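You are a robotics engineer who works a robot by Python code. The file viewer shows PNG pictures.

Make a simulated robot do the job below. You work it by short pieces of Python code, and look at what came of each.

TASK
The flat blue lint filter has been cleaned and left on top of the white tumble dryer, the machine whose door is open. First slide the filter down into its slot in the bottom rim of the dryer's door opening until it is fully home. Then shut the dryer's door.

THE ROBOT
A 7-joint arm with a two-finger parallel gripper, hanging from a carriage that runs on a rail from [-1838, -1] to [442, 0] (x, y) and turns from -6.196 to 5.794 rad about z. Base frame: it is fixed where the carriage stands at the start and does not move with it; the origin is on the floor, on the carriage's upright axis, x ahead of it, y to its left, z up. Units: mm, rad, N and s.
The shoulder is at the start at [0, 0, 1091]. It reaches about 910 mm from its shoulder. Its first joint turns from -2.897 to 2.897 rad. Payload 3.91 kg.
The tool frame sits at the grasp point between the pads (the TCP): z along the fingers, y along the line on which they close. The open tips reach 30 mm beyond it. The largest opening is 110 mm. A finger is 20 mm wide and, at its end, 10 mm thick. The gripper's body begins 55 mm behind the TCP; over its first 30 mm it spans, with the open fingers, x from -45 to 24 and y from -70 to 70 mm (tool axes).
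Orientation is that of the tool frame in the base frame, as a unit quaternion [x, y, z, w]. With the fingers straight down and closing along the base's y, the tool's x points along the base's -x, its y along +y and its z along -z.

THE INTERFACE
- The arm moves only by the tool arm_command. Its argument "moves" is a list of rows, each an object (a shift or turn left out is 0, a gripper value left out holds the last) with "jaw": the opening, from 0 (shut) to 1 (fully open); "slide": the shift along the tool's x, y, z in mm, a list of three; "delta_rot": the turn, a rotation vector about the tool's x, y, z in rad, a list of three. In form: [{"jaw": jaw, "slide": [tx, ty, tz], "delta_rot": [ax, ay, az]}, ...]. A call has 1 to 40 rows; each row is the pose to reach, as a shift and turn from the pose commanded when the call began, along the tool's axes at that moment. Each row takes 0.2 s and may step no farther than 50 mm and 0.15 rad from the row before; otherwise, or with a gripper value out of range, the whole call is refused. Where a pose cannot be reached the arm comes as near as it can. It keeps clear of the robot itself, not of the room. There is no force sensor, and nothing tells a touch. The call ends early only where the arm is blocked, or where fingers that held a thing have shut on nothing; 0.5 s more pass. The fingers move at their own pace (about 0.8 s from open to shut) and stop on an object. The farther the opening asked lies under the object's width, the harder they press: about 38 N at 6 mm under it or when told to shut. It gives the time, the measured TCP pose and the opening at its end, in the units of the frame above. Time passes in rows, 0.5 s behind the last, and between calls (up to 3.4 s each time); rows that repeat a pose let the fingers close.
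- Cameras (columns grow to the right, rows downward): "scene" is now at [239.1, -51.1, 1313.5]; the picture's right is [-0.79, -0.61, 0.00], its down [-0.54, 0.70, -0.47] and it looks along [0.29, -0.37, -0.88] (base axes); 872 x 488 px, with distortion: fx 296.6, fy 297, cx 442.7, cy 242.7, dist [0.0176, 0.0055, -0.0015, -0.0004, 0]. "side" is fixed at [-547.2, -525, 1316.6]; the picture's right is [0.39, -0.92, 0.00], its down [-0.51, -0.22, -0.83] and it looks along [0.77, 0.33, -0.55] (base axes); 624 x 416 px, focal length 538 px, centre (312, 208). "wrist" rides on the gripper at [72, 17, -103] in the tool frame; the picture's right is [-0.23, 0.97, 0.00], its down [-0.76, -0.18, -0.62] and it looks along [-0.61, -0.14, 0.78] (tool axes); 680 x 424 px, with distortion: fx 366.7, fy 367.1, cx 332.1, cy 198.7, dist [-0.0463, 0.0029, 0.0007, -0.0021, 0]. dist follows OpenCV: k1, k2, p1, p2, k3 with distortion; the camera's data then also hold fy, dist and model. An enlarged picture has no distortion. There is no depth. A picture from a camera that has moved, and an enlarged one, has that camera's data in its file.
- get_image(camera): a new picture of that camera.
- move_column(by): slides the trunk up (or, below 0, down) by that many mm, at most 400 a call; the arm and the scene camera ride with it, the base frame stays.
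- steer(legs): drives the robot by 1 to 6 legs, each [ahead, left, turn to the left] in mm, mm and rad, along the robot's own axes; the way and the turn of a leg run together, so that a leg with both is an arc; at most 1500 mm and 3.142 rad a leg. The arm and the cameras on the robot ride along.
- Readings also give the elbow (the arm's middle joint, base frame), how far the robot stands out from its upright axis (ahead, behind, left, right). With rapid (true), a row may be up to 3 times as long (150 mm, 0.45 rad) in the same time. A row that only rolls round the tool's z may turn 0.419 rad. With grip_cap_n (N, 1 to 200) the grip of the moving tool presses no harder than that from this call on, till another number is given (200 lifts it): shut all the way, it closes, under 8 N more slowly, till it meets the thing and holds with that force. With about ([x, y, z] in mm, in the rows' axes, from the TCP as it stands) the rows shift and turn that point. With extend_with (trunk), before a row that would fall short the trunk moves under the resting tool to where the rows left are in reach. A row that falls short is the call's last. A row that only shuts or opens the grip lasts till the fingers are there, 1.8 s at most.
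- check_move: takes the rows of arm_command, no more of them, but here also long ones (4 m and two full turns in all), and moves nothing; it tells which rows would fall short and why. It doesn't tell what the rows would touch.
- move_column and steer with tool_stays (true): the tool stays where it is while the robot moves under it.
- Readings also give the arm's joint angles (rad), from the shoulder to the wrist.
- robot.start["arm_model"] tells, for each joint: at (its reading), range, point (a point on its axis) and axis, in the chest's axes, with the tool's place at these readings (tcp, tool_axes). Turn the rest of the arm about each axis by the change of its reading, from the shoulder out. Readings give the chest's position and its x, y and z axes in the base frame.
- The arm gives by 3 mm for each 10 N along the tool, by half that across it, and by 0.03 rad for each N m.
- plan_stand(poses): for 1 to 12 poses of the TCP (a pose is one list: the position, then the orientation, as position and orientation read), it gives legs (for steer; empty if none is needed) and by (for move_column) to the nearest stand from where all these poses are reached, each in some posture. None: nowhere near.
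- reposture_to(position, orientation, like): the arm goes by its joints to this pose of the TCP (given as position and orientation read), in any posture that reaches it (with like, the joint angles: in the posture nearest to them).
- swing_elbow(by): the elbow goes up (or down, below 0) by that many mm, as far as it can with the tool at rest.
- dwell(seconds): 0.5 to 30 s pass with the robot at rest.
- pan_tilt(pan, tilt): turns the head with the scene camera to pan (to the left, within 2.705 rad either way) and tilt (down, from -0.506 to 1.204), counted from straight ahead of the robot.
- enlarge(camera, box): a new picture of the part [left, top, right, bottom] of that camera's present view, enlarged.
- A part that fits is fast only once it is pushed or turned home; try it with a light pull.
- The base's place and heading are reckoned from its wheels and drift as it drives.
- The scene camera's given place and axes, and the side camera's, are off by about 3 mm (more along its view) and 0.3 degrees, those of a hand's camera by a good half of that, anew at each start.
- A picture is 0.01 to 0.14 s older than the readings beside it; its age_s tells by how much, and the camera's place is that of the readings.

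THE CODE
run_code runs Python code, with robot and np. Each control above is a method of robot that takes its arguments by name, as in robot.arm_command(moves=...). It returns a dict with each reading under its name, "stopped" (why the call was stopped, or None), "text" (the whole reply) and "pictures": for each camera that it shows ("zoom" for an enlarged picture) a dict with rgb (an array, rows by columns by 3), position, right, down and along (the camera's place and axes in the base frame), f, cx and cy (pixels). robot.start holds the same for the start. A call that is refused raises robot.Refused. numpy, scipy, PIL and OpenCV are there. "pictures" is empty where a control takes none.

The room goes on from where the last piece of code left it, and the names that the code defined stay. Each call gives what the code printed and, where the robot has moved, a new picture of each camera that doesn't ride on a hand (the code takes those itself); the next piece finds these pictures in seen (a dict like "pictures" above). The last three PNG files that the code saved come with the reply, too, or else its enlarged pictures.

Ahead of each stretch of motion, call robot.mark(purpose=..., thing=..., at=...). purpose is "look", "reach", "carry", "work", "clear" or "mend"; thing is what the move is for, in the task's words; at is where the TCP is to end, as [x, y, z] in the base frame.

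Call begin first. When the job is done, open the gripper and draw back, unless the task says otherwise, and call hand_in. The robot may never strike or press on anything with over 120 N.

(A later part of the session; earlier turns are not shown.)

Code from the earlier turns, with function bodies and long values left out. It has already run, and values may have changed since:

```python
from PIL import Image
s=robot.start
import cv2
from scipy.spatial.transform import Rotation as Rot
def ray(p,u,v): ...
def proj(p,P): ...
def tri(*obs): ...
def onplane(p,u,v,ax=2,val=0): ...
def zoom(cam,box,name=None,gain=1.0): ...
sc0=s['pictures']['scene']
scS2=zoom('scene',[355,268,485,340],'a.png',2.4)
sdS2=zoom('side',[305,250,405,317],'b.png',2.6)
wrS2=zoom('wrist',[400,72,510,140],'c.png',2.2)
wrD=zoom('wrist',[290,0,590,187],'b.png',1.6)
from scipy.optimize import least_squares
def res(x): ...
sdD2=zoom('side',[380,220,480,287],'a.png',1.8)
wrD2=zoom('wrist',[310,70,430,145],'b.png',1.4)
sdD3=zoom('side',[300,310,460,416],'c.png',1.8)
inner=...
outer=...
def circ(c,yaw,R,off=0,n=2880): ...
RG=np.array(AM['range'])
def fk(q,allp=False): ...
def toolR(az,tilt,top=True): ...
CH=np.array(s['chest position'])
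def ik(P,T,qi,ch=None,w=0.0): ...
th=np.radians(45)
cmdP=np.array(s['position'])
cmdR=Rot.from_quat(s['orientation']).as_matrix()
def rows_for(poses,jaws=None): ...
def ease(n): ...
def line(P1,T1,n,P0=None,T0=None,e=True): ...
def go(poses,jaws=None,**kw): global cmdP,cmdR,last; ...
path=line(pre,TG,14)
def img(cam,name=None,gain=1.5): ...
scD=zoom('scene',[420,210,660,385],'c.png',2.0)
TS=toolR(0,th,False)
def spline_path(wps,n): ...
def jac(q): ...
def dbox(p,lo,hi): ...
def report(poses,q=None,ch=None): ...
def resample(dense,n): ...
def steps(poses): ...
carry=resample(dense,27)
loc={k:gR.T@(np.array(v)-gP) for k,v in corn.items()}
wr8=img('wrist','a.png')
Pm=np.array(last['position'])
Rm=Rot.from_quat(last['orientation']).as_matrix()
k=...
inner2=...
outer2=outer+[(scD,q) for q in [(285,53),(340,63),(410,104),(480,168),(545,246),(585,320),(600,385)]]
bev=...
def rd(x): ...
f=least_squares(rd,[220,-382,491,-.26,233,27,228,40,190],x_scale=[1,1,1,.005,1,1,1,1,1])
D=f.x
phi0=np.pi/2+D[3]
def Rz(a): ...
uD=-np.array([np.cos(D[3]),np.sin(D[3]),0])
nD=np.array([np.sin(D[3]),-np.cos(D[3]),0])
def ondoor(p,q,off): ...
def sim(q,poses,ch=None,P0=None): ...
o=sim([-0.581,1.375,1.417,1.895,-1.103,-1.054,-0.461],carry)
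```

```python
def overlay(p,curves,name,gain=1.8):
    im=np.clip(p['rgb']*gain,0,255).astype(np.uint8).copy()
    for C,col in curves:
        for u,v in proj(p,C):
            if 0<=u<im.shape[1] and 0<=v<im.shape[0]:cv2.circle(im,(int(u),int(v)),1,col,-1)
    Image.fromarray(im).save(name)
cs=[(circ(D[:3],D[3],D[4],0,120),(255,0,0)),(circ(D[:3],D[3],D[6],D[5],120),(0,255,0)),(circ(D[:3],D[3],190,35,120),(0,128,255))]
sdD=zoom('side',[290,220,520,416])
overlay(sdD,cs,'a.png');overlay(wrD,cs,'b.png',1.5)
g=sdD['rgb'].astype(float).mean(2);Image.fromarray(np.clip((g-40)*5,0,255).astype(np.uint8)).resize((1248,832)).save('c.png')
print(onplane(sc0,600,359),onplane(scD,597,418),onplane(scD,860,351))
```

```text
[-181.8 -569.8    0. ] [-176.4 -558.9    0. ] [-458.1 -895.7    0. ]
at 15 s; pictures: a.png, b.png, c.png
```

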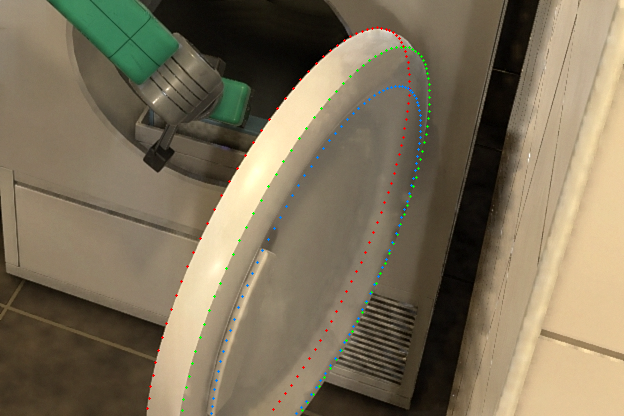

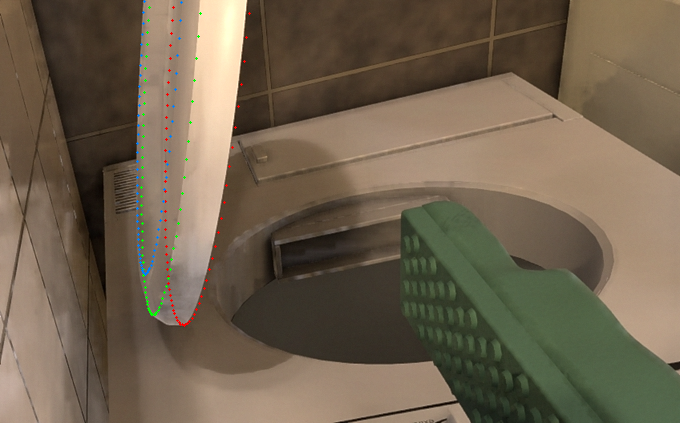

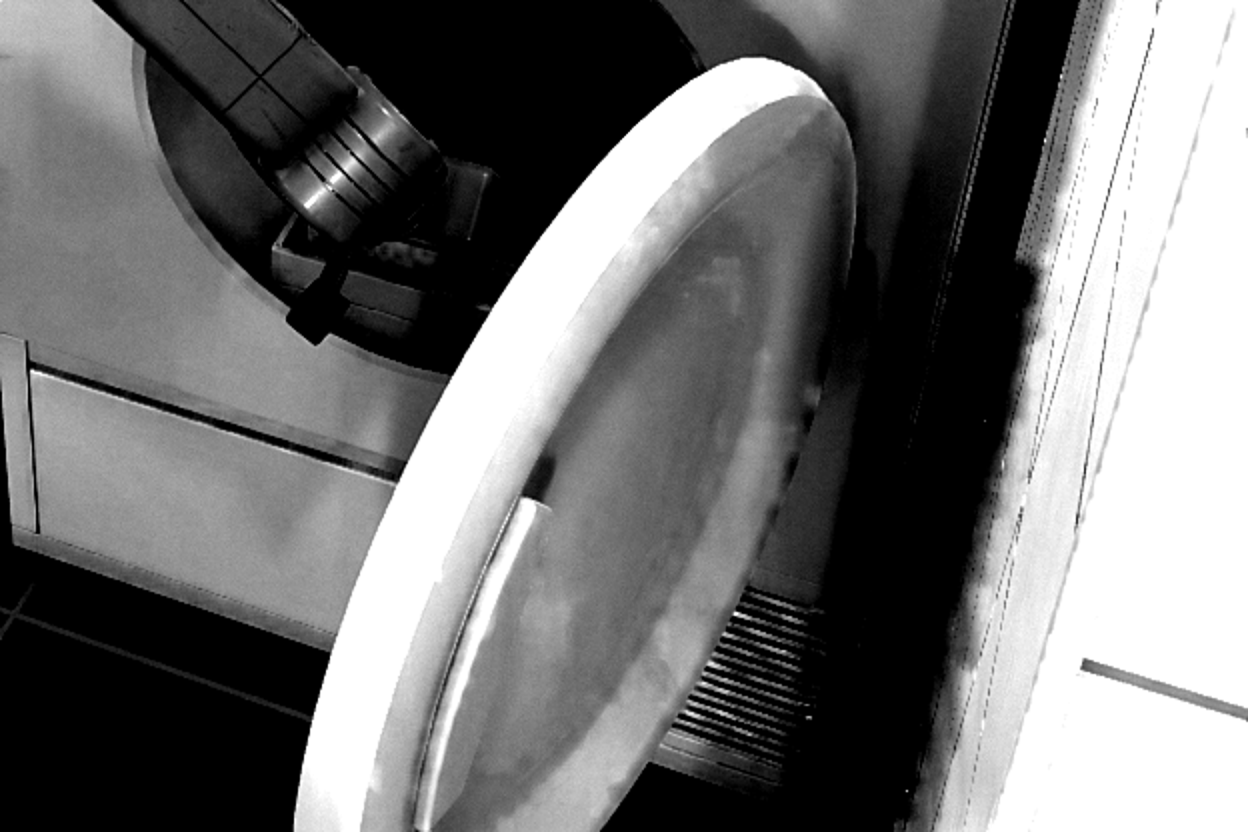

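```python
H=np.array([449.5,-451.7,0]);Cc=np.array([459,-215,490.])
def doorpt(phi,u,w,off):return H+Rz(phi)@(Cc+np.array([-off,u,w])-H)
def pushpose(phi,off,az,tilt,u=80,w=150):
    T=toolR(az,tilt,False);n=Rz(phi)@np.array([1.,0,0])
    lead=max((T@np.array([a,b,0]))@n for a in(-10,10) for b in(-10,10))
    return doorpt(phi,u,w,off+lead)-30*T[:,2],T
def sched(phi):
    t=1-min(phi/phi0,1);return np.radians(30+(15-30)*t),np.radians(15+(52-15)*t)
Ppre,Tpre=pushpose(phi0,52,*sched(phi0));print(Ppre)
W2=[[484.7,-215.3,422,0,th],[445,-215,464,0,th],[340,-235,610,0.08,0.68],[235,-305,760,0.25,0.48],[160,-385,798,0.42,0.33],[Ppre[0]+2,Ppre[1]-2,760,0.52,0.265],[*Ppre,*sched(phi0)]]
dense=[(v[:3],toolR(v[3],v[4],False)) for v in spline_path(W2,1500)]
over=resample(dense,20)
sweep=resample([pushpose(p,33+19*max(0,1-(phi0-p)/0.08),*sched(p)) for p in np.linspace(phi0,0.03,1000)],20)
def ddoor(X,phi):
    L=(X-H)@Rz(phi)+H-Cc;r=np.hypot(L[:,1],L[:,2]);a=np.maximum(L[:,0]-6,-35-L[:,0]);b=r-234
    return np.where((a<0)&(b<0),np.maximum(a,b),np.hypot(np.maximum(a,0),np.maximum(b,0)))
import itertools
body=np.array([(x,y,z) for x in(-45,-10,24) for y in np.linspace(-70,70,9) for z in(-55,-85,-110)]+[(72+a,17+b,-103+c) for a in(-25,25) for b in(-25,25) for c in(-25,25)],float)
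fing=np.array([(x,y,z) for x in(-10,10) for y in(-10,10) for z in(30,10)]+[(x,y,z) for x in(-12,12) for y in(-18,18) for z in(0,-25,-50)],float)
def rep2(poses,phis,q):
    qs=sim(q,poses)
    for (P,T),q,ph in zip(poses,qs,phis):
        ps=fk(q,True)[2]+CH;e=ps[3];wv=ps[5];B=P+body@T.T;F=P+fing@T.T
        print(P.round(0),q.round(2),e.round(0),'el-wash',round(dbox(e,[335,145,0],[1000,760,880])),'wr-wall',round(wv[1]+560),'body-wall',round(B[:,1].min()+560),'body-door',round(ddoor(B,ph).min()),'fing',round(ddoor(F,ph).min()))
    return qs[-1]
def phi_of(P,T):
    X=P+30*T[:,2]-H;r=np.hypot(X[0],X[1]);return min(phi0,np.arctan2(-X[0],X[1])-np.arcsin(33/r))
qe=rep2(over,[phi0]*20,last['joint angles']);print()
qe=rep2(sweep,[phi_of(*p) for p in sweep],qe)
print(steps(over+sweep),robot.check_move(moves=rows_for(over+sweep))['text'])
```

```text
[ 122.34115027 -427.26940219  668.97777479]
[ 469. -215.  438.] [-0.15  0.84  2.2   1.07  0.01 -0.95 -2.1 ] [253.   7. 839.] el-wash 160 wr-wall 345 body-wall 275 body-door 126 fing 189
[ 450. -215.  458.] [-0.22  0.87  2.23  1.23  0.02 -1.05 -2.09] [259.  27. 846.] el-wash 140 wr-wall 345 body-wall 275 body-door 121 fing 184
[ 430. -216.  483.] [-0.28  0.91  2.25  1.39  0.02 -1.15 -2.07] [264.  46. 854.] el-wash 122 wr-wall 344 body-wall 274 body-door 115 fing 178
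[ 409. -218.  511.] [-0.33  0.94  2.26  1.55 -0.01 -1.25 -2.05] [268.  61. 862.] el-wash 108 wr-wall 340 body-wall 271 body-door 107 fing 170
[ 387. -222.  542.] [-0.36  0.96  2.25  1.69 -0.05 -1.36 -2.02] [271.  71. 869.] el-wash 98 wr-wall 334 body-wall 265 body-door 96 fing 160
[ 364. -228.  575.] [-0.38  0.98  2.22  1.82 -0.1  -1.48 -2.01] [274.  77. 874.] el-wash 92 wr-wall 325 body-wall 257 body-door 83 fing 148
[ 340. -235.  610.] [-0.38  0.98  2.17  1.94 -0.15 -1.6  -2.  ] [276.  77. 877.] el-wash 90 wr-wall 315 body-wall 248 body-door 69 fing 134
[ 317. -245.  646.] [-0.37  0.98  2.11  2.05 -0.22 -1.73 -2.  ] [278.  71. 878.] el-wash 93 wr-wall 302 body-wall 237 body-door 53 fing 119
[ 295. -258.  683.] [-0.32  0.97  2.01  2.13 -0.3  -1.86 -2.01] [281.  56. 878.] el-wash 104 wr-wall 286 body-wall 221 body-door 43 fing 100
[ 273. -274.  717.] [-0.23  0.96  1.9   2.17 -0.41 -1.98 -2.06] [286.  31. 879.] el-wash 124 wr-wall 267 body-wall 203 body-door 37 fing 83
[ 249. -293.  747.] [-0.09  1.08  1.84  2.19 -0.64 -2.01 -2.26] [312.  -8. 916.] el-wash 159 wr-wall 245 body-wall 182 body-door 60 fing 67
[ 223. -316.  769.] [ 0.04  1.16  1.77  2.18 -0.83 -2.01 -2.44] [322. -49. 943.] el-wash 204 wr-wall 220 body-wall 158 body-door 85 fing 52
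[ 198. -342.  785.] [ 0.15  1.23  1.73  2.13 -0.99 -1.97 -2.58] [325. -88. 969.] el-wash 249 wr-wall 192 body-wall 131 body-door 105 fing 36
[ 174. -369.  796.] [ 0.26  1.29  1.69  2.07 -1.11 -1.92 -2.69] [ 321. -123.  989.] el-wash 290 wr-wall 164 body-wall 103 body-door 122 fing 44
[ 151. -395.  796.] [ 0.35  1.32  1.68  1.99 -1.19 -1.87 -2.78] [ 311. -153. 1001.] el-wash 322 wr-wall 137 body-wall 77 body-door 132 fing 47
[ 133. -419.  780.] [ 0.42  1.31  1.69  1.9  -1.2  -1.81 -2.83] [ 298. -175.  998.] el-wash 343 wr-wall 114 body-wall 54 body-door 124 fing 39
[ 124. -429.  751.] [ 0.46  1.28  1.73  1.84 -1.17 -1.75 -2.85] [ 288. -183.  984.] el-wash 348 wr-wall 104 body-wall 44 body-door 99 fing 23
[ 123. -429.  718.] [ 0.46  1.23  1.77  1.8  -1.11 -1.72 -2.84] [ 282. -181.  967.] el-wash 342 wr-wall 104 body-wall 45 body-door 68 fing 19
[ 122. -428.  691.] [ 0.46  1.18  1.79  1.76 -1.06 -1.69 -2.82] [ 276. -178.  949.] el-wash 335 wr-wall 105 body-wall 45 body-door 43 fing 16
[ 122. -427.  669.] [ 0.46  1.13  1.8   1.73 -1.01 -1.68 -2.8 ] [ 270. -174.  932.] el-wash 330 wr-wall 106 body-wall 46 body-door 22 fing 15

[ 124. -415.  669.] [ 0.43  1.11  1.81  1.77 -0.98 -1.7  -2.8 ] [ 273. -163.  927.] el-wash 318 wr-wall 118 body-wall 58 body-door 19 fing 3
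[ 127. -399.  669.] [ 0.38  1.1   1.83  1.82 -0.96 -1.73 -2.81] [ 278. -151.  923.] el-wash 305 wr-wall 133 body-wall 73 body-door 18 fing -7
[ 132. -381.  669.] [ 0.34  1.1   1.86  1.87 -0.93 -1.75 -2.81] [ 283. -138.  921.] el-wash 291 wr-wall 149 body-wall 91 body-door 18 fing -6
[ 136. -362.  668.] [ 0.3   1.1   1.9   1.92 -0.91 -1.78 -2.82] [ 288. -126.  921.] el-wash 279 wr-wall 166 body-wall 109 body-door 19 fing -6
[ 143. -342.  668.] [ 0.26  1.11  1.94  1.97 -0.89 -1.8  -2.83] [ 295. -114.  923.] el-wash 266 wr-wall 184 body-wall 128 body-door 21 fing -6
[ 151. -320.  668.] [ 0.22  1.13  1.99  2.02 -0.87 -1.81 -2.84] [ 301. -101.  926.] el-wash 253 wr-wall 203 body-wall 148 body-door 22 fing -6
[ 161. -299.  667.] [ 0.17  1.15  2.04  2.07 -0.84 -1.83 -2.84] [308. -87. 931.] el-wash 239 wr-wall 223 body-wall 168 body-door 23 fing -5
[ 174. -277.  667.] [ 0.13  1.18  2.1   2.11 -0.81 -1.83 -2.84] [315. -72. 938.] el-wash 226 wr-wall 243 body-wall 189 body-door 25 fing -5
[ 189. -256.  666.] [ 0.08  1.21  2.15  2.15 -0.77 -1.84 -2.83] [322. -57. 946.] el-wash 213 wr-wall 262 body-wall 209 body-door 27 fing -4
[ 206. -237.  665.] [ 0.04  1.24  2.2   2.18 -0.74 -1.83 -2.82] [328. -42. 955.] el-wash 201 wr-wall 281 body-wall 228 body-door 28 fing -4
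[ 224. -218.  665.] [-0.01  1.27  2.25  2.2  -0.69 -1.82 -2.8 ] [334. -26. 963.] el-wash 190 wr-wall 298 body-wall 246 body-door 30 fing -3
[ 244. -202.  664.] [-0.05  1.3   2.29  2.2  -0.64 -1.81 -2.77] [337. -10. 972.] el-wash 180 wr-wall 314 body-wall 262 body-door 32 fing -2
[ 264. -188.  663.] [-0.1   1.32  2.33  2.2  -0.6  -1.8  -2.74] [340.   5. 979.] el-wash 172 wr-wall 328 body-wall 276 body-door 33 fing -1
[ 285. -175.  663.] [-0.13  1.34  2.36  2.2  -0.55 -1.78 -2.7 ] [342.  18. 986.] el-wash 165 wr-wall 340 body-wall 289 body-door 34 fing 0
[ 305. -165.  662.] [-0.16  1.36  2.38  2.18 -0.5  -1.76 -2.67] [343.  30. 993.] el-wash 161 wr-wall 350 body-wall 299 body-door 33 fing 0
[ 325. -158.  661.] [-0.19  1.38  2.4   2.16 -0.46 -1.74 -2.63] [343.  40. 997.] el-wash 157 wr-wall 358 body-wall 307 body-door 32 fing 0
[ 343. -151.  660.] [-0.22  1.38  2.41  2.13 -0.42 -1.72 -2.59] [342.  50. 999.] el-wash 152 wr-wall 365 body-wall 313 body-door 31 fing -1
[ 359. -147.  660.] [-0.25  1.38  2.41  2.11 -0.37 -1.71 -2.55] [341.  59. 997.] el-wash 145 wr-wall 369 body-wall 318 body-door 30 fing -1
[ 374. -144.  659.] [-0.27  1.37  2.4   2.08 -0.33 -1.7  -2.51] [338.  69. 995.] el-wash 138 wr-wall 373 body-wall 321 body-door 29 fing -1
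[ 386. -142.  659.] [-0.3   1.36  2.39  2.06 -0.29 -1.69 -2.47] [335.  77. 990.] el-wash 130 wr-wall 375 body-wall 324 body-door 28 fing -1
(np.float64(44.744930432982095), 0.07441043192160553) every row is in reach
at 15 s; pictures: scene, side
```

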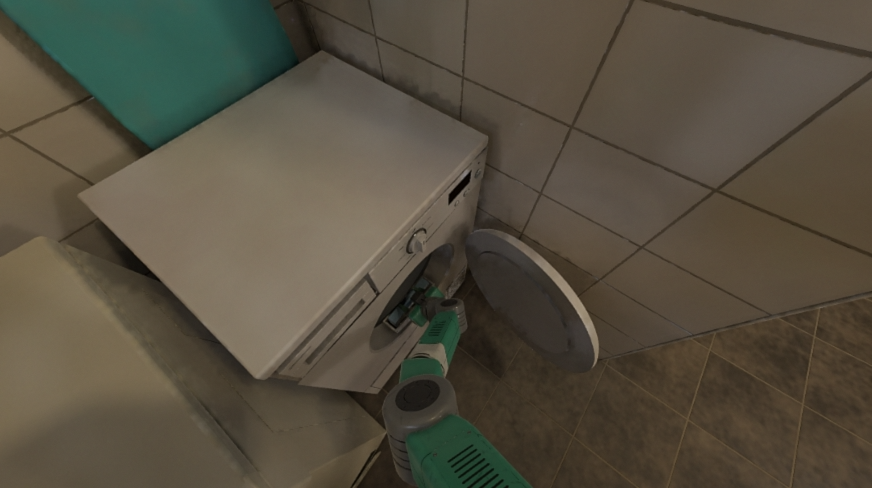

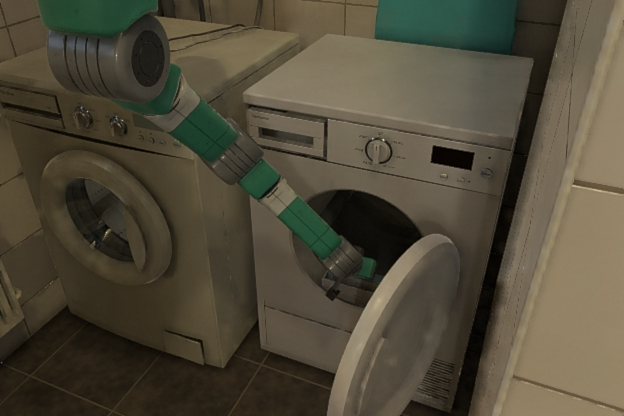

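```python
def sched(phi):
    t=1-min(phi/phi0,1);return np.radians(22+(3-22)*t),np.radians(12+(50-12)*t)
UW=dict(u=75,w=158)
Ppre,Tpre=pushpose(phi0,56,*sched(phi0),**UW);print(Ppre)
W2=[[484.7,-215.3,422,0,th],[448,-219,464,0,th-0.02],[395,-250,560,0.02,0.66],[345,-285,690,0.08,0.50],[275,-325,785,0.18,0.36],[180,-390,802,0.3,0.26],[Ppre[0]+4,Ppre[1],755,0.375,0.215],[*Ppre,*sched(phi0)]]
dense=[(v[:3],toolR(v[3],v[4],False)) for v in spline_path(W2,1500)]
over=resample(dense,21)
sweep=resample([pushpose(p,33+23*max(0,1-(phi0-p)/0.08),*sched(p),**UW) for p in np.linspace(phi0,0.03,1000)],20)
qe=rep2(over,[phi0]*21,last['joint angles']);print()
qe=rep2(sweep,[phi_of(*p) for p in sweep],qe)
print(steps(over+sweep))
```

```text
[ 127.06938258 -430.86902902  677.34442802]
[ 470. -216.  437.] [-0.14  0.84  2.19  1.06  0.01 -0.94 -2.1 ] [253.   6. 839.] el-wash 161 wr-wall 344 body-wall 274 body-door 125 fing 189
[ 454. -218.  456.] [-0.2   0.88  2.22  1.21 -0.01 -1.03 -2.08] [260.  23. 847.] el-wash 143 wr-wall 342 body-wall 272 body-door 119 fing 182
[ 438. -222.  480.] [-0.25  0.91  2.23  1.35 -0.03 -1.11 -2.05] [267.  38. 856.] el-wash 127 wr-wall 338 body-wall 268 body-door 111 fing 174
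[ 422. -231.  506.] [-0.28  0.95  2.22  1.48 -0.09 -1.2  -2.02] [274.  47. 866.] el-wash 116 wr-wall 329 body-wall 259 body-door 99 fing 162
[ 407. -242.  535.] [-0.29  0.98  2.19  1.6  -0.15 -1.28 -1.98] [281.  51. 876.] el-wash 108 wr-wall 317 body-wall 247 body-door 85 fing 148
[ 392. -252.  567.] [-0.29  1.01  2.15  1.71 -0.22 -1.36 -1.96] [288.  54. 886.] el-wash 103 wr-wall 305 body-wall 236 body-door 71 fing 134
[ 378. -261.  603.] [-0.3   1.04  2.1   1.81 -0.3  -1.45 -1.93] [295.  56. 896.] el-wash 99 wr-wall 295 body-wall 226 body-door 58 fing 121
[ 366. -271.  640.] [-0.29  1.07  2.02  1.9  -0.39 -1.54 -1.91] [301.  54. 906.] el-wash 100 wr-wall 284 body-wall 215 body-door 46 fing 109
[ 351. -281.  677.] [-0.27  1.08  1.94  1.97 -0.49 -1.64 -1.91] [307.  49. 913.] el-wash 106 wr-wall 272 body-wall 204 body-door 42 fing 95
[ 333. -292.  713.] [-0.23  1.1   1.85  2.03 -0.59 -1.73 -1.94] [313.  37. 921.] el-wash 118 wr-wall 259 body-wall 191 body-door 43 fing 85
[ 313. -303.  748.] [-0.18  1.13  1.77  2.08 -0.71 -1.82 -2.  ] [321.  20. 933.] el-wash 137 wr-wall 246 body-wall 179 body-door 69 fing 76
[ 288. -317.  777.] [-0.1   1.17  1.7   2.11 -0.83 -1.87 -2.11] [329.  -3. 949.] el-wash 164 wr-wall 231 body-wall 164 body-door 96 fing 69
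[ 257. -336.  791.] [-0.01  1.21  1.67  2.1  -0.95 -1.89 -2.24] [332. -35. 962.] el-wash 198 wr-wall 210 body-wall 143 body-door 111 fing 52
[ 225. -358.  798.] [ 0.1   1.25  1.66  2.08 -1.04 -1.88 -2.38] [332. -69. 976.] el-wash 235 wr-wall 187 body-wall 121 body-door 120 fing 43
[ 194. -380.  801.] [ 0.2   1.29  1.65  2.04 -1.12 -1.85 -2.5 ] [ 327. -104.  990.] el-wash 272 wr-wall 165 body-wall 98 body-door 128 fing 47
[ 166. -402.  798.] [ 0.29  1.31  1.66  1.99 -1.17 -1.81 -2.6 ] [ 319. -135.  999.] el-wash 305 wr-wall 142 body-wall 76 body-door 132 fing 47
[ 144. -421.  780.] [ 0.37  1.31  1.69  1.92 -1.18 -1.75 -2.66] [ 307. -159.  997.] el-wash 327 wr-wall 123 body-wall 57 body-door 121 fing 36
[ 131. -431.  753.] [ 0.41  1.29  1.73  1.87 -1.16 -1.7  -2.69] [ 297. -171.  987.] el-wash 335 wr-wall 113 body-wall 47 body-door 98 fing 23
[ 128. -431.  724.] [ 0.42  1.25  1.77  1.83 -1.11 -1.66 -2.69] [ 291. -170.  971.] el-wash 331 wr-wall 113 body-wall 47 body-door 70 fing 21
[ 127. -431.  698.] [ 0.42  1.21  1.8   1.8  -1.07 -1.63 -2.68] [ 286. -169.  958.] el-wash 328 wr-wall 113 body-wall 47 body-door 45 fing 17
[ 127. -431.  677.] [ 0.43  1.18  1.83  1.76 -1.04 -1.6  -2.67] [ 282. -169.  948.] el-wash 325 wr-wall 113 body-wall 47 body-door 25 fing 17

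[ 129. -418.  677.] [ 0.4   1.18  1.85  1.81 -1.02 -1.61 -2.68] [ 286. -160.  947.] el-wash 316 wr-wall 125 body-wall 59 body-door 24 fing 4
[ 132. -402.  677.] [ 0.36  1.18  1.87  1.86 -1.   -1.63 -2.69] [ 292. -148.  945.] el-wash 303 wr-wall 141 body-wall 75 body-door 23 fing -10
[ 137. -383.  677.] [ 0.31  1.18  1.9   1.91 -0.98 -1.65 -2.7 ] [ 298. -134.  944.] el-wash 288 wr-wall 158 body-wall 93 body-door 23 fing -9
[ 141. -365.  677.] [ 0.28  1.18  1.93  1.97 -0.95 -1.67 -2.71] [ 303. -122.  944.] el-wash 277 wr-wall 176 body-wall 111 body-door 24 fing -8
[ 147. -344.  676.] [ 0.24  1.19  1.97  2.02 -0.92 -1.7  -2.72] [ 308. -110.  947.] el-wash 265 wr-wall 195 body-wall 131 body-door 25 fing -7
[ 155. -323.  676.] [ 0.2   1.21  2.02  2.08 -0.88 -1.71 -2.72] [315. -97. 951.] el-wash 253 wr-wall 215 body-wall 152 body-door 27 fing -6
[ 165. -301.  676.] [ 0.16  1.23  2.07  2.13 -0.85 -1.72 -2.73] [321. -84. 957.] el-wash 241 wr-wall 236 body-wall 173 body-door 28 fing -6
[ 177. -280.  675.] [ 0.11  1.26  2.13  2.17 -0.81 -1.73 -2.73] [328. -69. 964.] el-wash 230 wr-wall 257 body-wall 195 body-door 30 fing -6
[ 192. -258.  675.] [ 0.07  1.29  2.19  2.21 -0.76 -1.73 -2.72] [334. -54. 973.] el-wash 220 wr-wall 278 body-wall 216 body-door 31 fing -5
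[ 208. -238.  674.] [ 0.02  1.32  2.24  2.25 -0.71 -1.72 -2.71] [339. -38. 982.] el-wash 210 wr-wall 298 body-wall 236 body-door 33 fing -5
[ 226. -220.  673.] [-0.02  1.35  2.29  2.27 -0.65 -1.71 -2.69] [343. -21. 991.] el-wash 200 wr-wall 318 body-wall 255 body-door 35 fing -4
[ 245. -203.  673.] [-0.07  1.38  2.34  2.28 -0.59 -1.7  -2.66] [346.  -4. 999.] el-wash 191 wr-wall 335 body-wall 273 body-door 36 fing -4
[ 266. -189.  672.] [-0.11  1.4   2.38  2.28 -0.53 -1.68 -2.63] [ 348.   13. 1007.] el-wash 183 wr-wall 351 body-wall 288 body-door 38 fing -3
[ 286. -176.  671.] [-0.16  1.42  2.4   2.27 -0.46 -1.67 -2.59] [ 348.   32. 1011.] el-wash 173 wr-wall 365 body-wall 302 body-door 39 fing -2
[ 307. -166.  671.] [-0.21  1.43  2.42  2.26 -0.4  -1.65 -2.54] [ 346.   50. 1013.] el-wash 164 wr-wall 377 body-wall 313 body-door 41 fing -2
[ 326. -158.  670.] [-0.26  1.43  2.43  2.24 -0.34 -1.63 -2.48] [ 343.   67. 1013.] el-wash 155 wr-wall 386 body-wall 322 body-door 42 fing -1
[ 345. -152.  669.] [-0.31  1.42  2.43  2.21 -0.28 -1.6  -2.43] [ 339.   83. 1012.] el-wash 146 wr-wall 394 body-wall 329 body-door 43 fing 0
[ 361. -147.  669.] [-0.35  1.41  2.43  2.19 -0.23 -1.58 -2.37] [ 335.   96. 1008.] el-wash 137 wr-wall 400 body-wall 335 body-door 43 fing 0
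[ 375. -144.  668.] [-0.39  1.4   2.42  2.17 -0.18 -1.56 -2.32] [ 330.  108. 1003.] el-wash 129 wr-wall 405 body-wall 339 body-door 42 fing 1
[ 387. -142.  668.] [-0.42  1.38  2.4   2.14 -0.14 -1.54 -2.28] [325. 119. 998.] el-wash 121 wr-wall 408 body-wall 342 body-door 42 fing 1
(np.float64(41.95298618873193), 0.06068207881949717)
at 15 s; pictures: none, as the robot has not moved
```

```python
robot.mark(purpose='clear',thing='blue lint filter',at=[float(v) for v in over[3][0]])
Prel=np.array([484.7,-215.3,422.0])
go([(Prel,TS),(Prel,TS)]+over[:4],jaws=[None,0.76]+[None]*4)
wr9=img('wrist','a.png')
if not last['stopped']:
    robot.mark(purpose='reach',thing="dryer's door",at=[float(v) for v in Ppre])
    go(over[4:],jaws=[0.6,0.45,0.3,0.15,0]+[None]*12)
sc9=zoom('scene',[355,258,485,340],'b.png',2.4)
sd9=zoom('side',[280,180,520,380],'c.png',2.0)
```

```text
time: 17.5
position: [420.4, -230.5, 506.2]
orientation: [-0.004, 0.935, 0.002, 0.355]
opening: 84.1
joint angles: [-0.272, 0.956, 2.227, 1.487, -0.093, -1.199, -2.028]
elbow: [274.8, 46.6, 865.1]
joints allow a turn about the tool's z of: [5.411, -1.92]
trunk travel left (down, up): [-13.0, 567.0]
robot x, y, heading: [1.8, 1.1, -0.004]
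stands out: [448.0, 94.0, 124.0, 288.0]
chest position: [-0.4, -0.8, 1090.9]
chest axes: [[1.0, 0.0, 0.0], [0.0, 1.0, -0.0001], [0.0, 0.0001, 1.0]]
head pan, tilt: [-0.918, 1.08]
err [-1.3  0.1 -0.2] [ 0.001 -0.     0.003]
time: 21.3
position: [127.0, -430.5, 675.7]
orientation: [-0.188, 0.976, 0.021, 0.105]
opening: 0.0
joint angles: [0.417, 1.133, 1.792, 1.763, -0.995, -1.644, -2.642]
elbow: [276.0, -162.6, 931.8]
joints allow a turn about the tool's z of: [5.76, -0.698]
trunk travel left (down, up): [-13.0, 567.0]
robot x, y, heading: [1.8, 1.1, -0.004]
stands out: [358.0, 94.0, 94.0, 504.0]
chest position: [-0.3, -0.7, 1091.6]
chest axes: [[1.0, 0.0, 0.0001], [0.0, 1.0, 0.0], [-0.0001, 0.0, 1.0]]
head pan, tilt: [-0.918, 1.08]
err [-0.1  0.4 -1.6] [ 0.003 -0.004 -0.003]
at 21 s; pictures: scene, side, a.png, b.png, c.png
```

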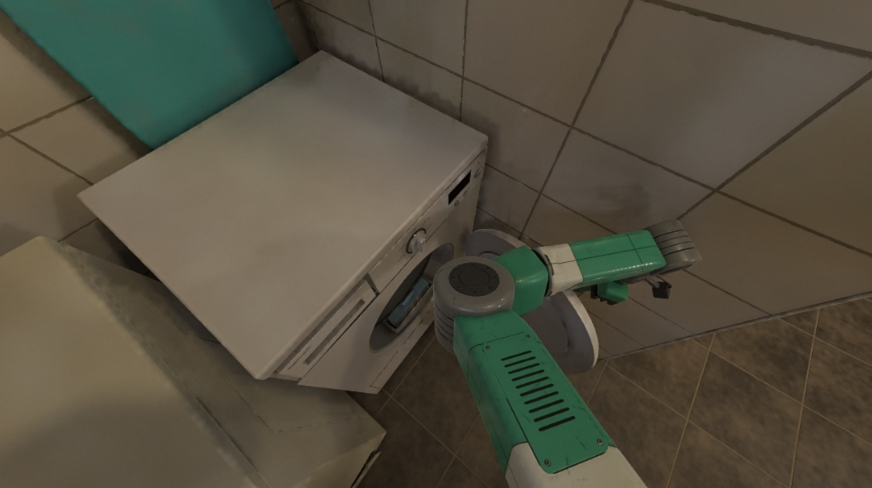

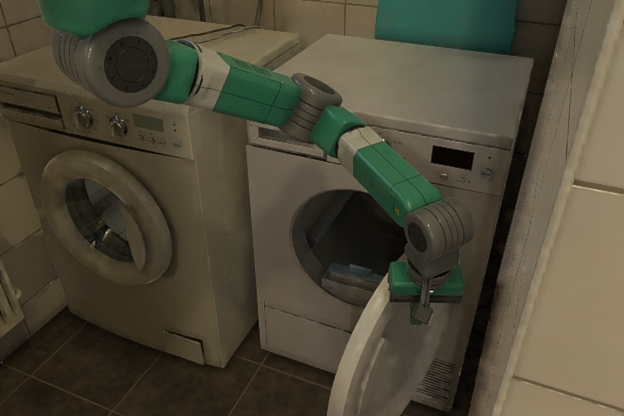

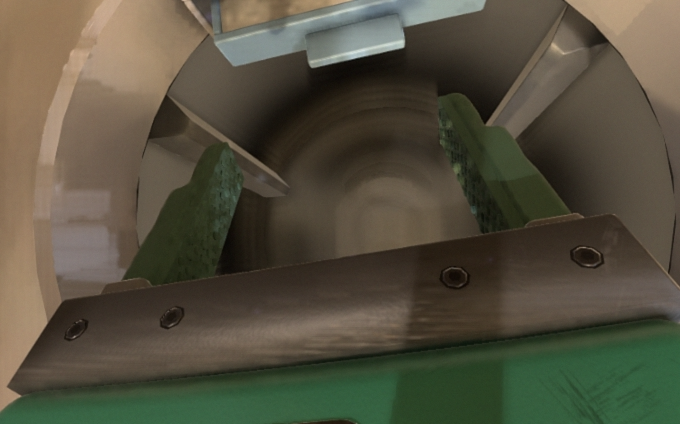

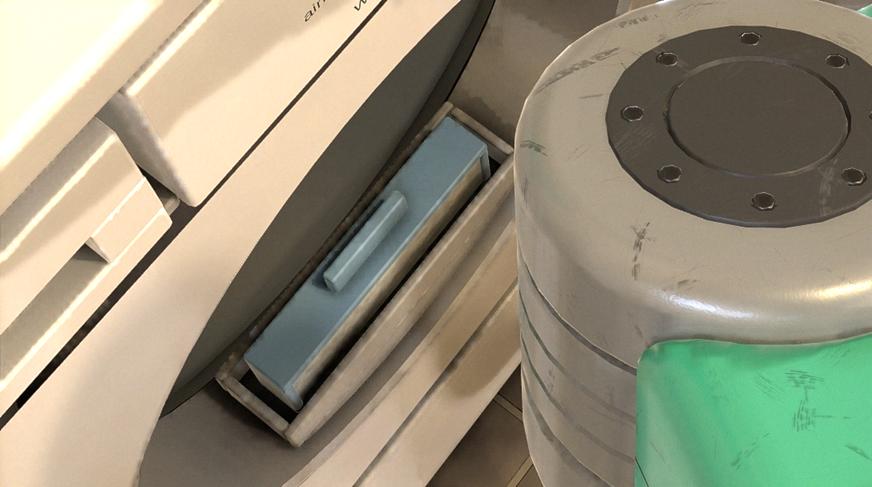

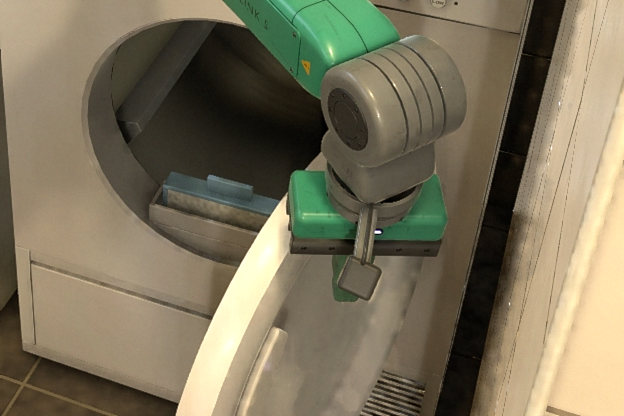

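```python
wrD3=img('wrist')
Pend,Tend=pushpose(0,33,*sched(0),**UW)
robot.mark(purpose='work',thing="dryer's door",at=[float(v) for v in Pend])
go(sweep)
wr10=img('wrist','a.png')
sc10=zoom('scene',[330,215,530,375],'b.png',2.2)
sd10=zoom('side',[240,150,480,350],'c.png',2.0)
```

```text
time: 25.7
position: [386.7, -141.1, 668.8]
orientation: [-0.029, 0.91, 0.012, 0.414]
opening: 0.0
joint angles: [-0.401, 1.408, 2.417, 2.147, -0.166, -1.538, -2.314]
elbow: [330.5, 111.0, 1003.8]
joints allow a turn about the tool's z of: [5.585, -2.094]
trunk travel left (down, up): [-13.0, 567.0]
robot x, y, heading: [1.8, 1.1, -0.004]
stands out: [416.0, 94.0, 189.0, 207.0]
chest position: [-0.6, -0.7, 1091.1]
chest axes: [[1.0, 0.0, -0.0002], [0.0, 1.0, 0.0], [0.0002, 0.0, 1.0]]
head pan, tilt: [-0.918, 1.08]
err [-0.5  1.3  1.2] [-0.002  0.003  0.003]
at 26 s; pictures: scene, side, a.png, b.png, c.png
```

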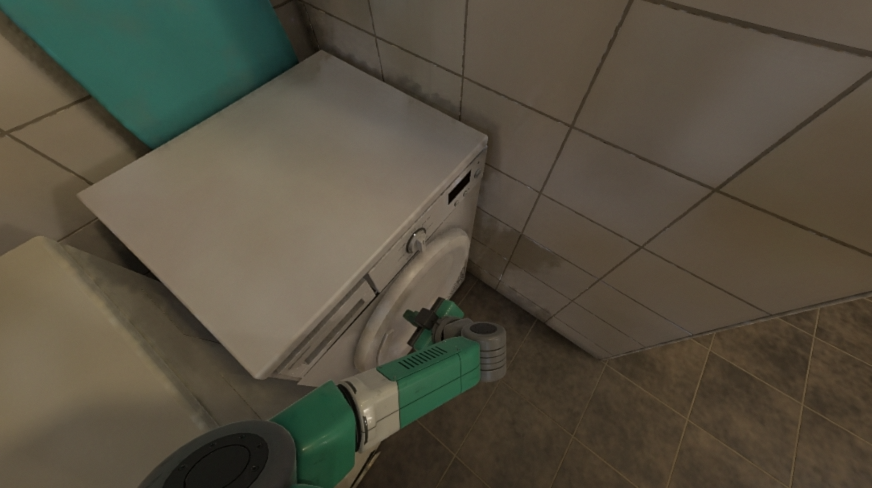

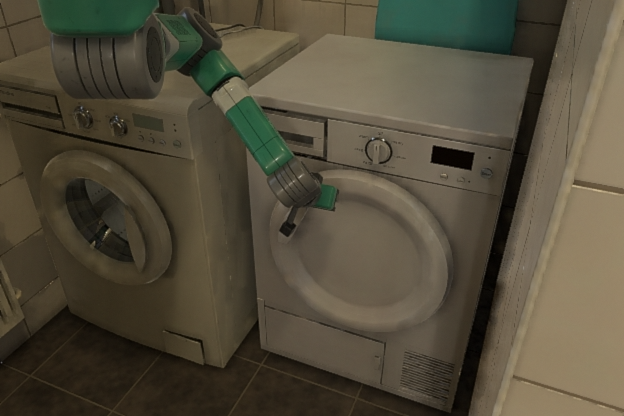

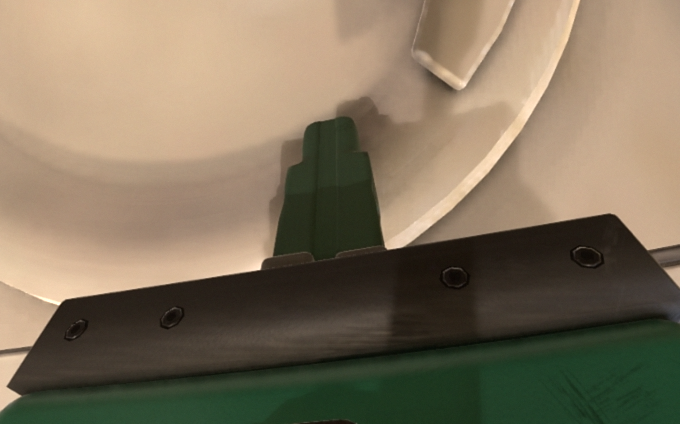

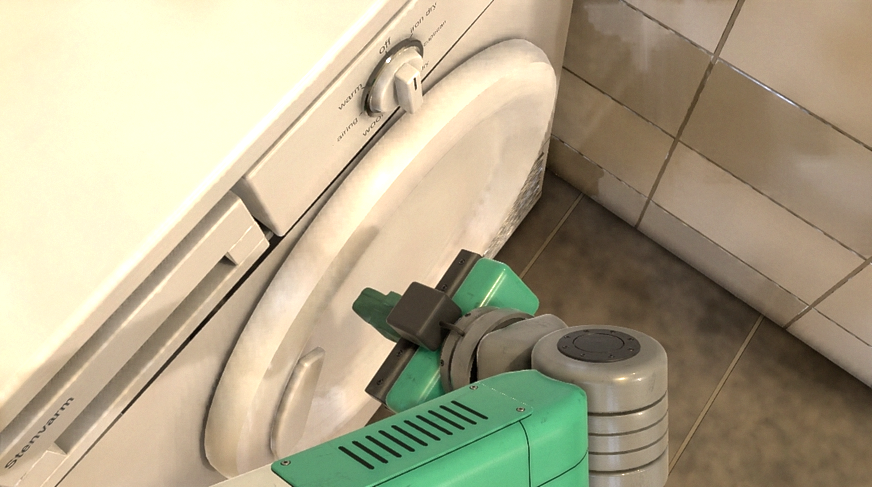

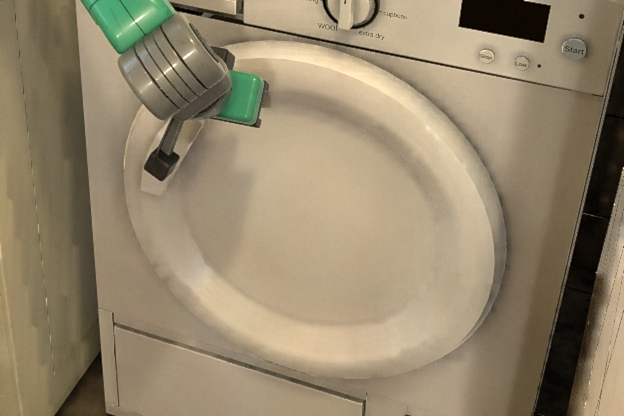

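```python
def dcirc(phi,R,off,n=160):
    t=np.linspace(0,2*np.pi,n);return np.array([doorpt(phi,R*np.cos(a),R*np.sin(a),off) for a in t])
def fitphi(obs):
    for ph in (-0.01,0,0.01,0.02,0.03,0.04,0.05,0.06,0.08):
        C=dcirc(ph,233.8,0,2000);r=[]
        for p,q in obs:
            o,d=ray(p,*q);r.append(np.linalg.norm(np.cross(C-o,d),axis=1).min())
        print(ph,np.round(r,1))
fitphi([(sc10,q) for q in [(205,440),(215,385),(250,312),(300,240),(370,150),(450,72),(510,40)]]+[(wr10,q) for q in [(579,3),(556,72),(500,157),(440,218)]]+[(sd10,q) for q in [(270,41),(350,54),(430,102)]])
for p,nm,g in((wr10,'a.png',1.4),(sc10,'b.png',1.8),(sd10,'c.png',1.8)):
    overlay(p,[(dcirc(0,233.8,0),(255,0,0)),(dcirc(0,225.6,27),(0,255,0))],nm,g)
```

```text
-0.01 [3.9 4.  3.9 5.9 4.5 3.  3.2 6.7 5.5 1.9 0.5 2.8 1.6 3. ]
0 [1.3 0.3 0.5 2.9 2.3 1.7 2.7 4.8 4.1 1.1 0.3 1.5 0.6 2.3]
0.01 [1.7 3.3 2.9 0.2 0.3 0.4 2.3 3.  2.8 0.4 0.7 0.3 0.5 1.7]
0.02 [4.9 7.  6.3 3.  2.2 1.  1.8 1.3 1.5 0.5 1.1 1.1 1.6 1.1]
0.03 [ 8.1 10.7  9.7  5.9  4.4  2.3  1.3  0.5  0.3  1.2  1.6  2.3  2.6  0.6]
0.04 [11.5 14.3 13.1  8.9  6.7  3.6  0.8  2.   0.9  1.9  2.1  3.6  3.7  0.4]
0.05 [15.  18.  16.5 11.8  8.9  5.   0.2  3.5  2.   2.6  2.6  4.9  4.7  0.7]
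0.06 [18.5 21.7 19.9 14.7 11.1  6.4  0.3  4.9  3.   3.2  3.   6.2  5.8  1.3]
0.08 [25.7 29.  26.6 20.6 15.6  9.1  1.4  7.6  4.9  4.3  3.8  8.7  7.9  2.5]
at 26 s; pictures: a.png, b.png, c.png
```

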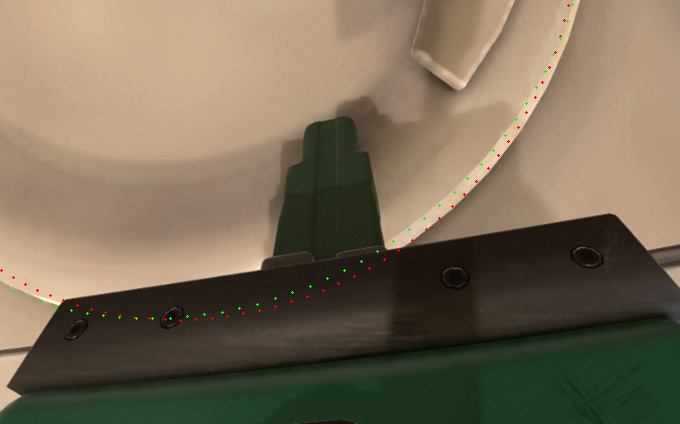

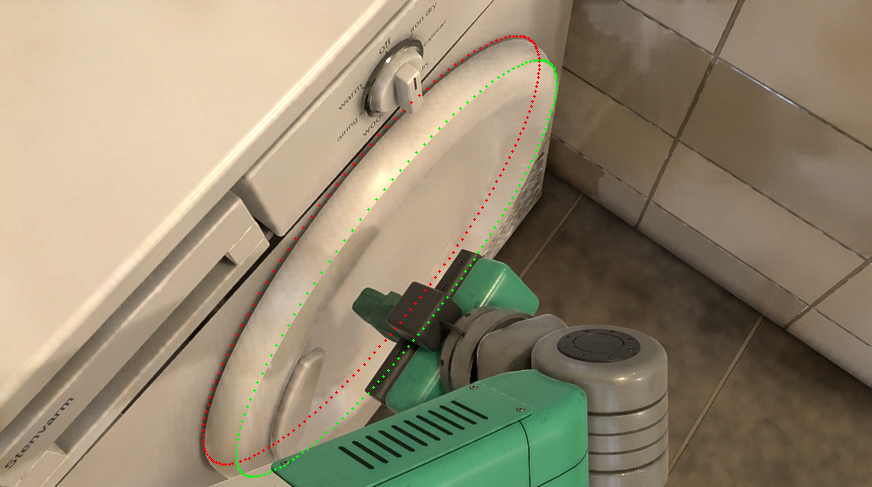

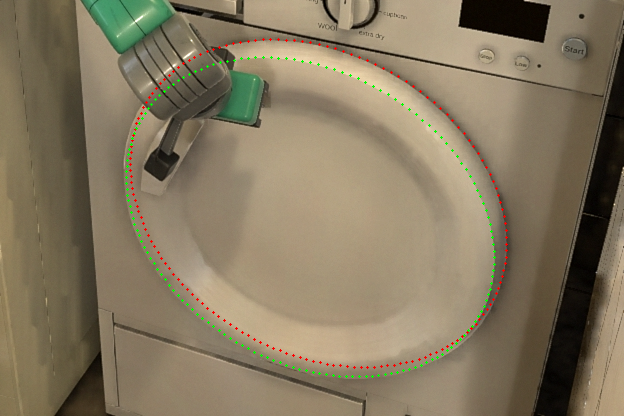

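```python
Ps=cmdP.copy();Ts=cmdR.copy()
go([(Ps+[d,0,0],Ts) for d in (4,8,12)])
wr11=img('wrist','a.png')
sc11=zoom('scene',[330,215,530,375],'b.png',2.2)
sd11=zoom('side',[240,150,480,350],'c.png',2.0)
```

```text
time: 26.8
position: [399.2, -141.2, 666.5]
orientation: [-0.03, 0.91, 0.013, 0.414]
opening: 0.0
joint angles: [-0.424, 1.4, 2.393, 2.122, -0.166, -1.51, -2.274]
elbow: [327.9, 118.5, 1002.3]
joints allow a turn about the tool's z of: [5.585, -2.094]
trunk travel left (down, up): [-13.0, 567.0]
robot x, y, heading: [1.8, 1.1, -0.004]
stands out: [428.0, 94.0, 196.0, 207.0]
chest position: [-0.5, -0.7, 1091.2]
chest axes: [[1.0, 0.0, -0.0001], [0.0, 1.0, 0.0], [0.0001, 0.0, 1.0]]
head pan, tilt: [-0.918, 1.08]
err [ 0.   1.2 -1.1] [-0.001  0.003  0.005]
at 27 s; pictures: scene, side, a.png, b.png, c.png
```

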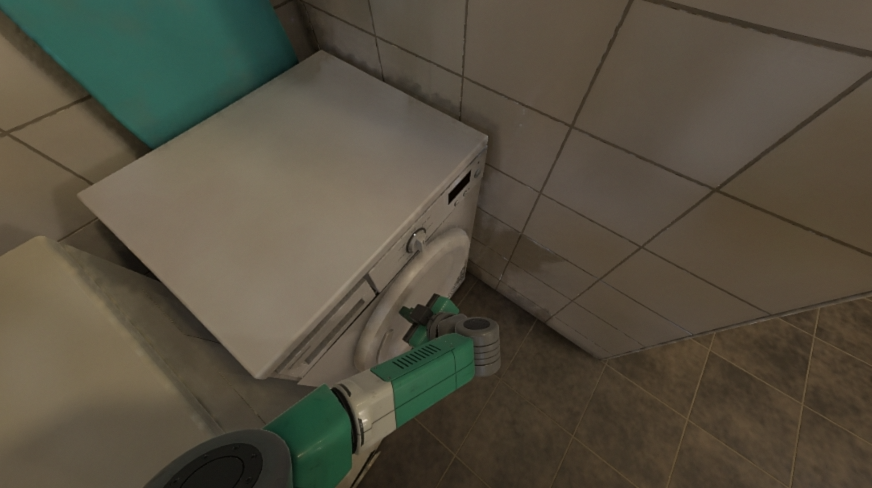

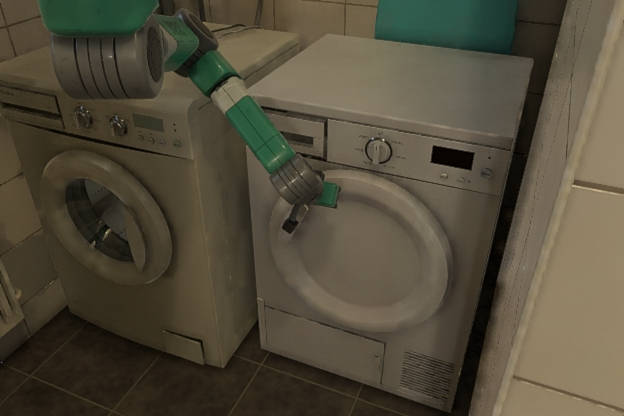

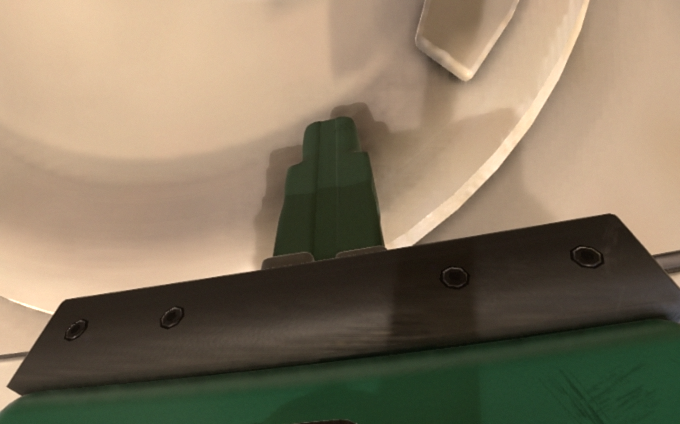

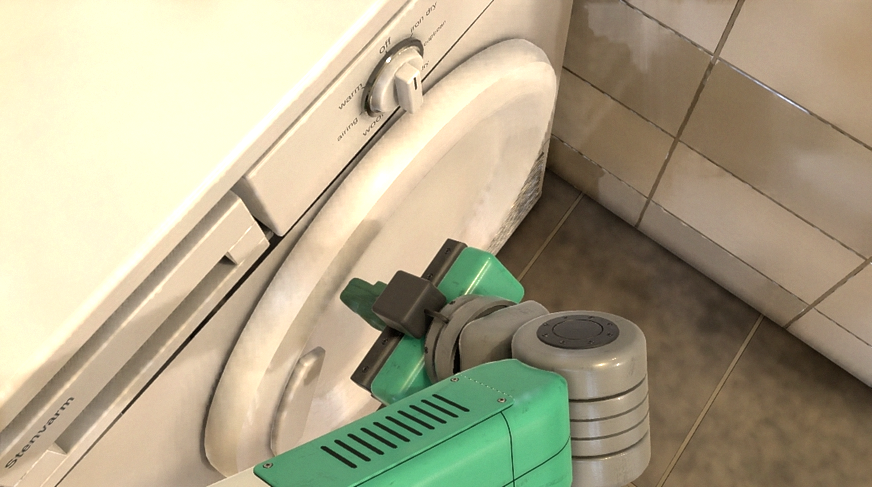

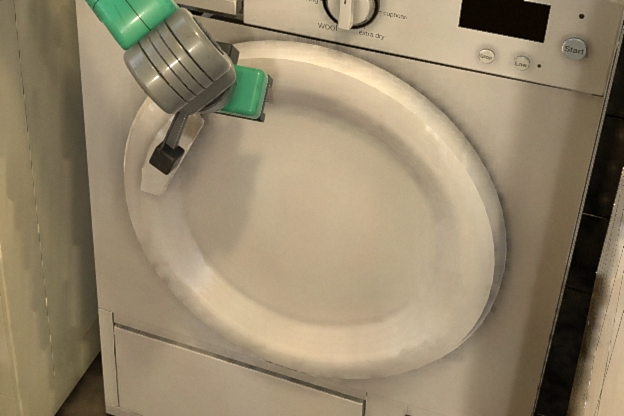

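```python
print('handle corner',tri((wr10,460,90),(sc10,319,348)),tri((wr11,468,80),(sc11,319,348)))
go([(Ps+[d,0,0],Ts) for d in (15.5,19,22)])
wr12=img('wrist','a.png')
sc12=zoom('scene',[330,215,530,375],'b.png',2.2)
sd12=zoom('side',[240,150,480,350],'c.png',2.0)
```

```text
handle corner (array([413.2, -90.1, 638.3]), [5.0, 5.0]) (array([413.4, -90.6, 638.4]), [4.4, 4.4])
time: 27.6
position: [399.3, -141.2, 666.6]
orientation: [-0.028, 0.911, 0.011, 0.411]
opening: 0.0
joint angles: [-0.428, 1.403, 2.386, 2.115, -0.171, -1.496, -2.264]
elbow: [327.5, 120.7, 1004.4]
joints allow a turn about the tool's z of: [5.585, -2.094]
trunk travel left (down, up): [-13.0, 567.0]
robot x, y, heading: [1.6, 1.1, -0.004]
stands out: [428.0, 97.0, 198.0, 207.0]
chest position: [-3.8, 0.0, 1090.3]
chest axes: [[1.0, -0.0001, -0.0026], [0.0001, 1.0, 0.0002], [0.0026, -0.0002, 1.0]]
head pan, tilt: [-0.918, 1.08]
err [-9.9  1.2 -1. ] [-0.004  0.01   0.   ]
at 28 s; pictures: scene, side, a.png, b.png, c.png
```

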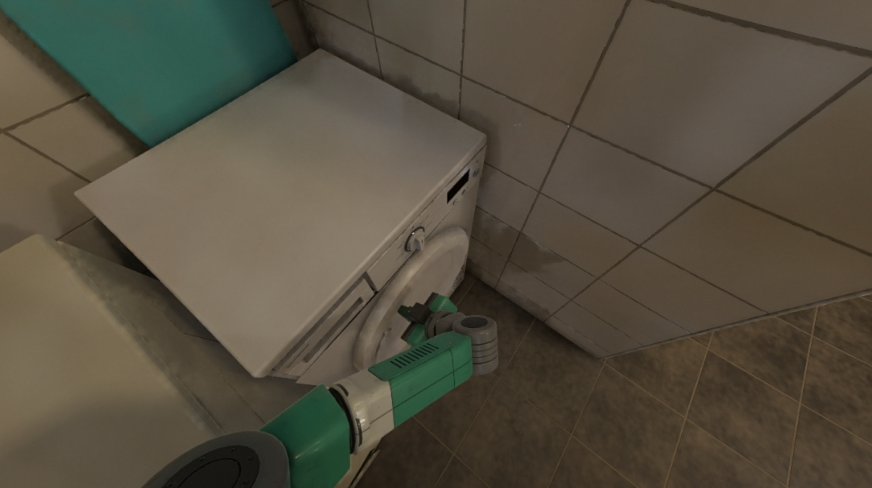

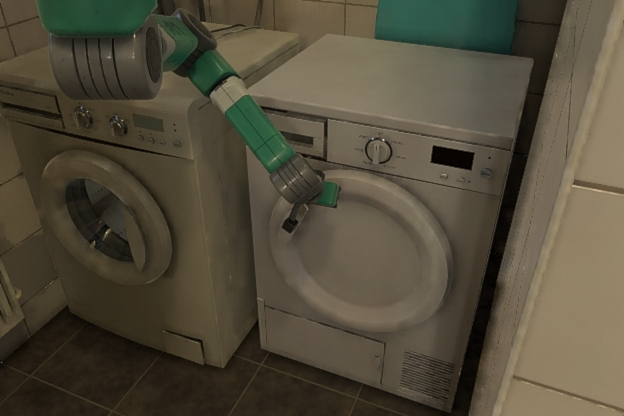

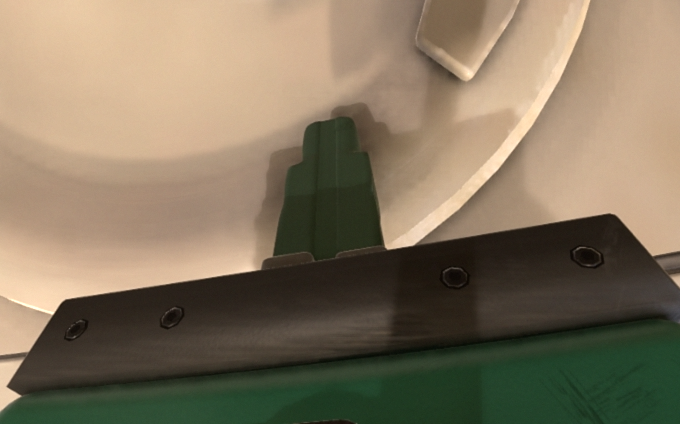

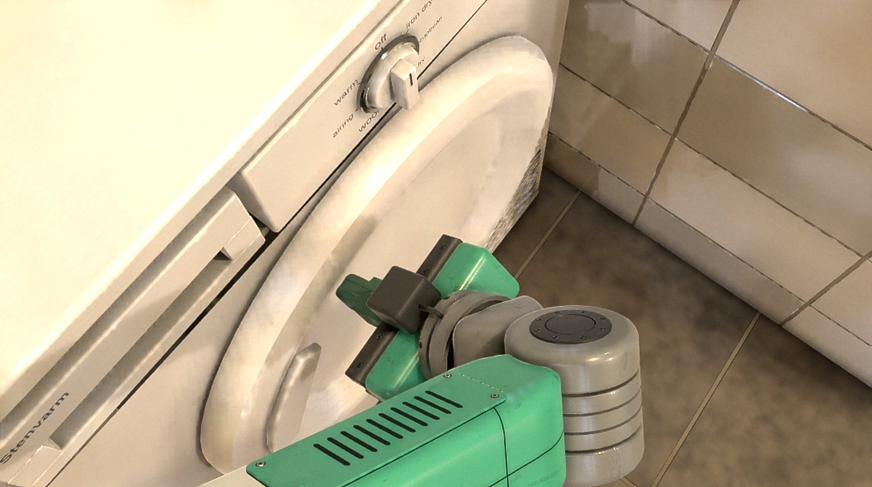

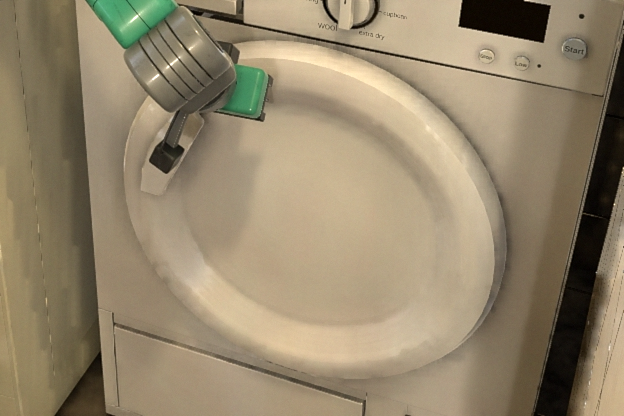

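```python
W3=[[*cmdP,*sched(0.03)],[cmdP[0]-25,cmdP[1]-2,cmdP[2]+2,*sched(0.03)],[300,-225,690,0.05,0.7]]
dense=[(v[:3],toolR(v[3],v[4],False)) for v in spline_path(W3,600)]
back=resample(dense,7)
dmin=min(dbox(fk(q,True)[2][3]+CH,[335,145,0],[1000,760,880]) for q in sim(last['joint angles'],back));print(dmin,steps(back))
if dmin>100:
    robot.mark(purpose='clear',thing="dryer's door",at=[300.0,-225.0,690.0])
    go(back,jaws=[None,None,0.3,0.6,0.9,1,1])
wr13=img('wrist','a.png')
sc13=zoom('scene',[330,215,530,375],'b.png',2.0)
sd13=zoom('side',[240,150,480,350],'c.png',2.0)
```

```text
84.59142823461603 (np.float64(26.372377877603572), 0.03851331080419501)
at 28 s; pictures: a.png, b.png, c.png
```

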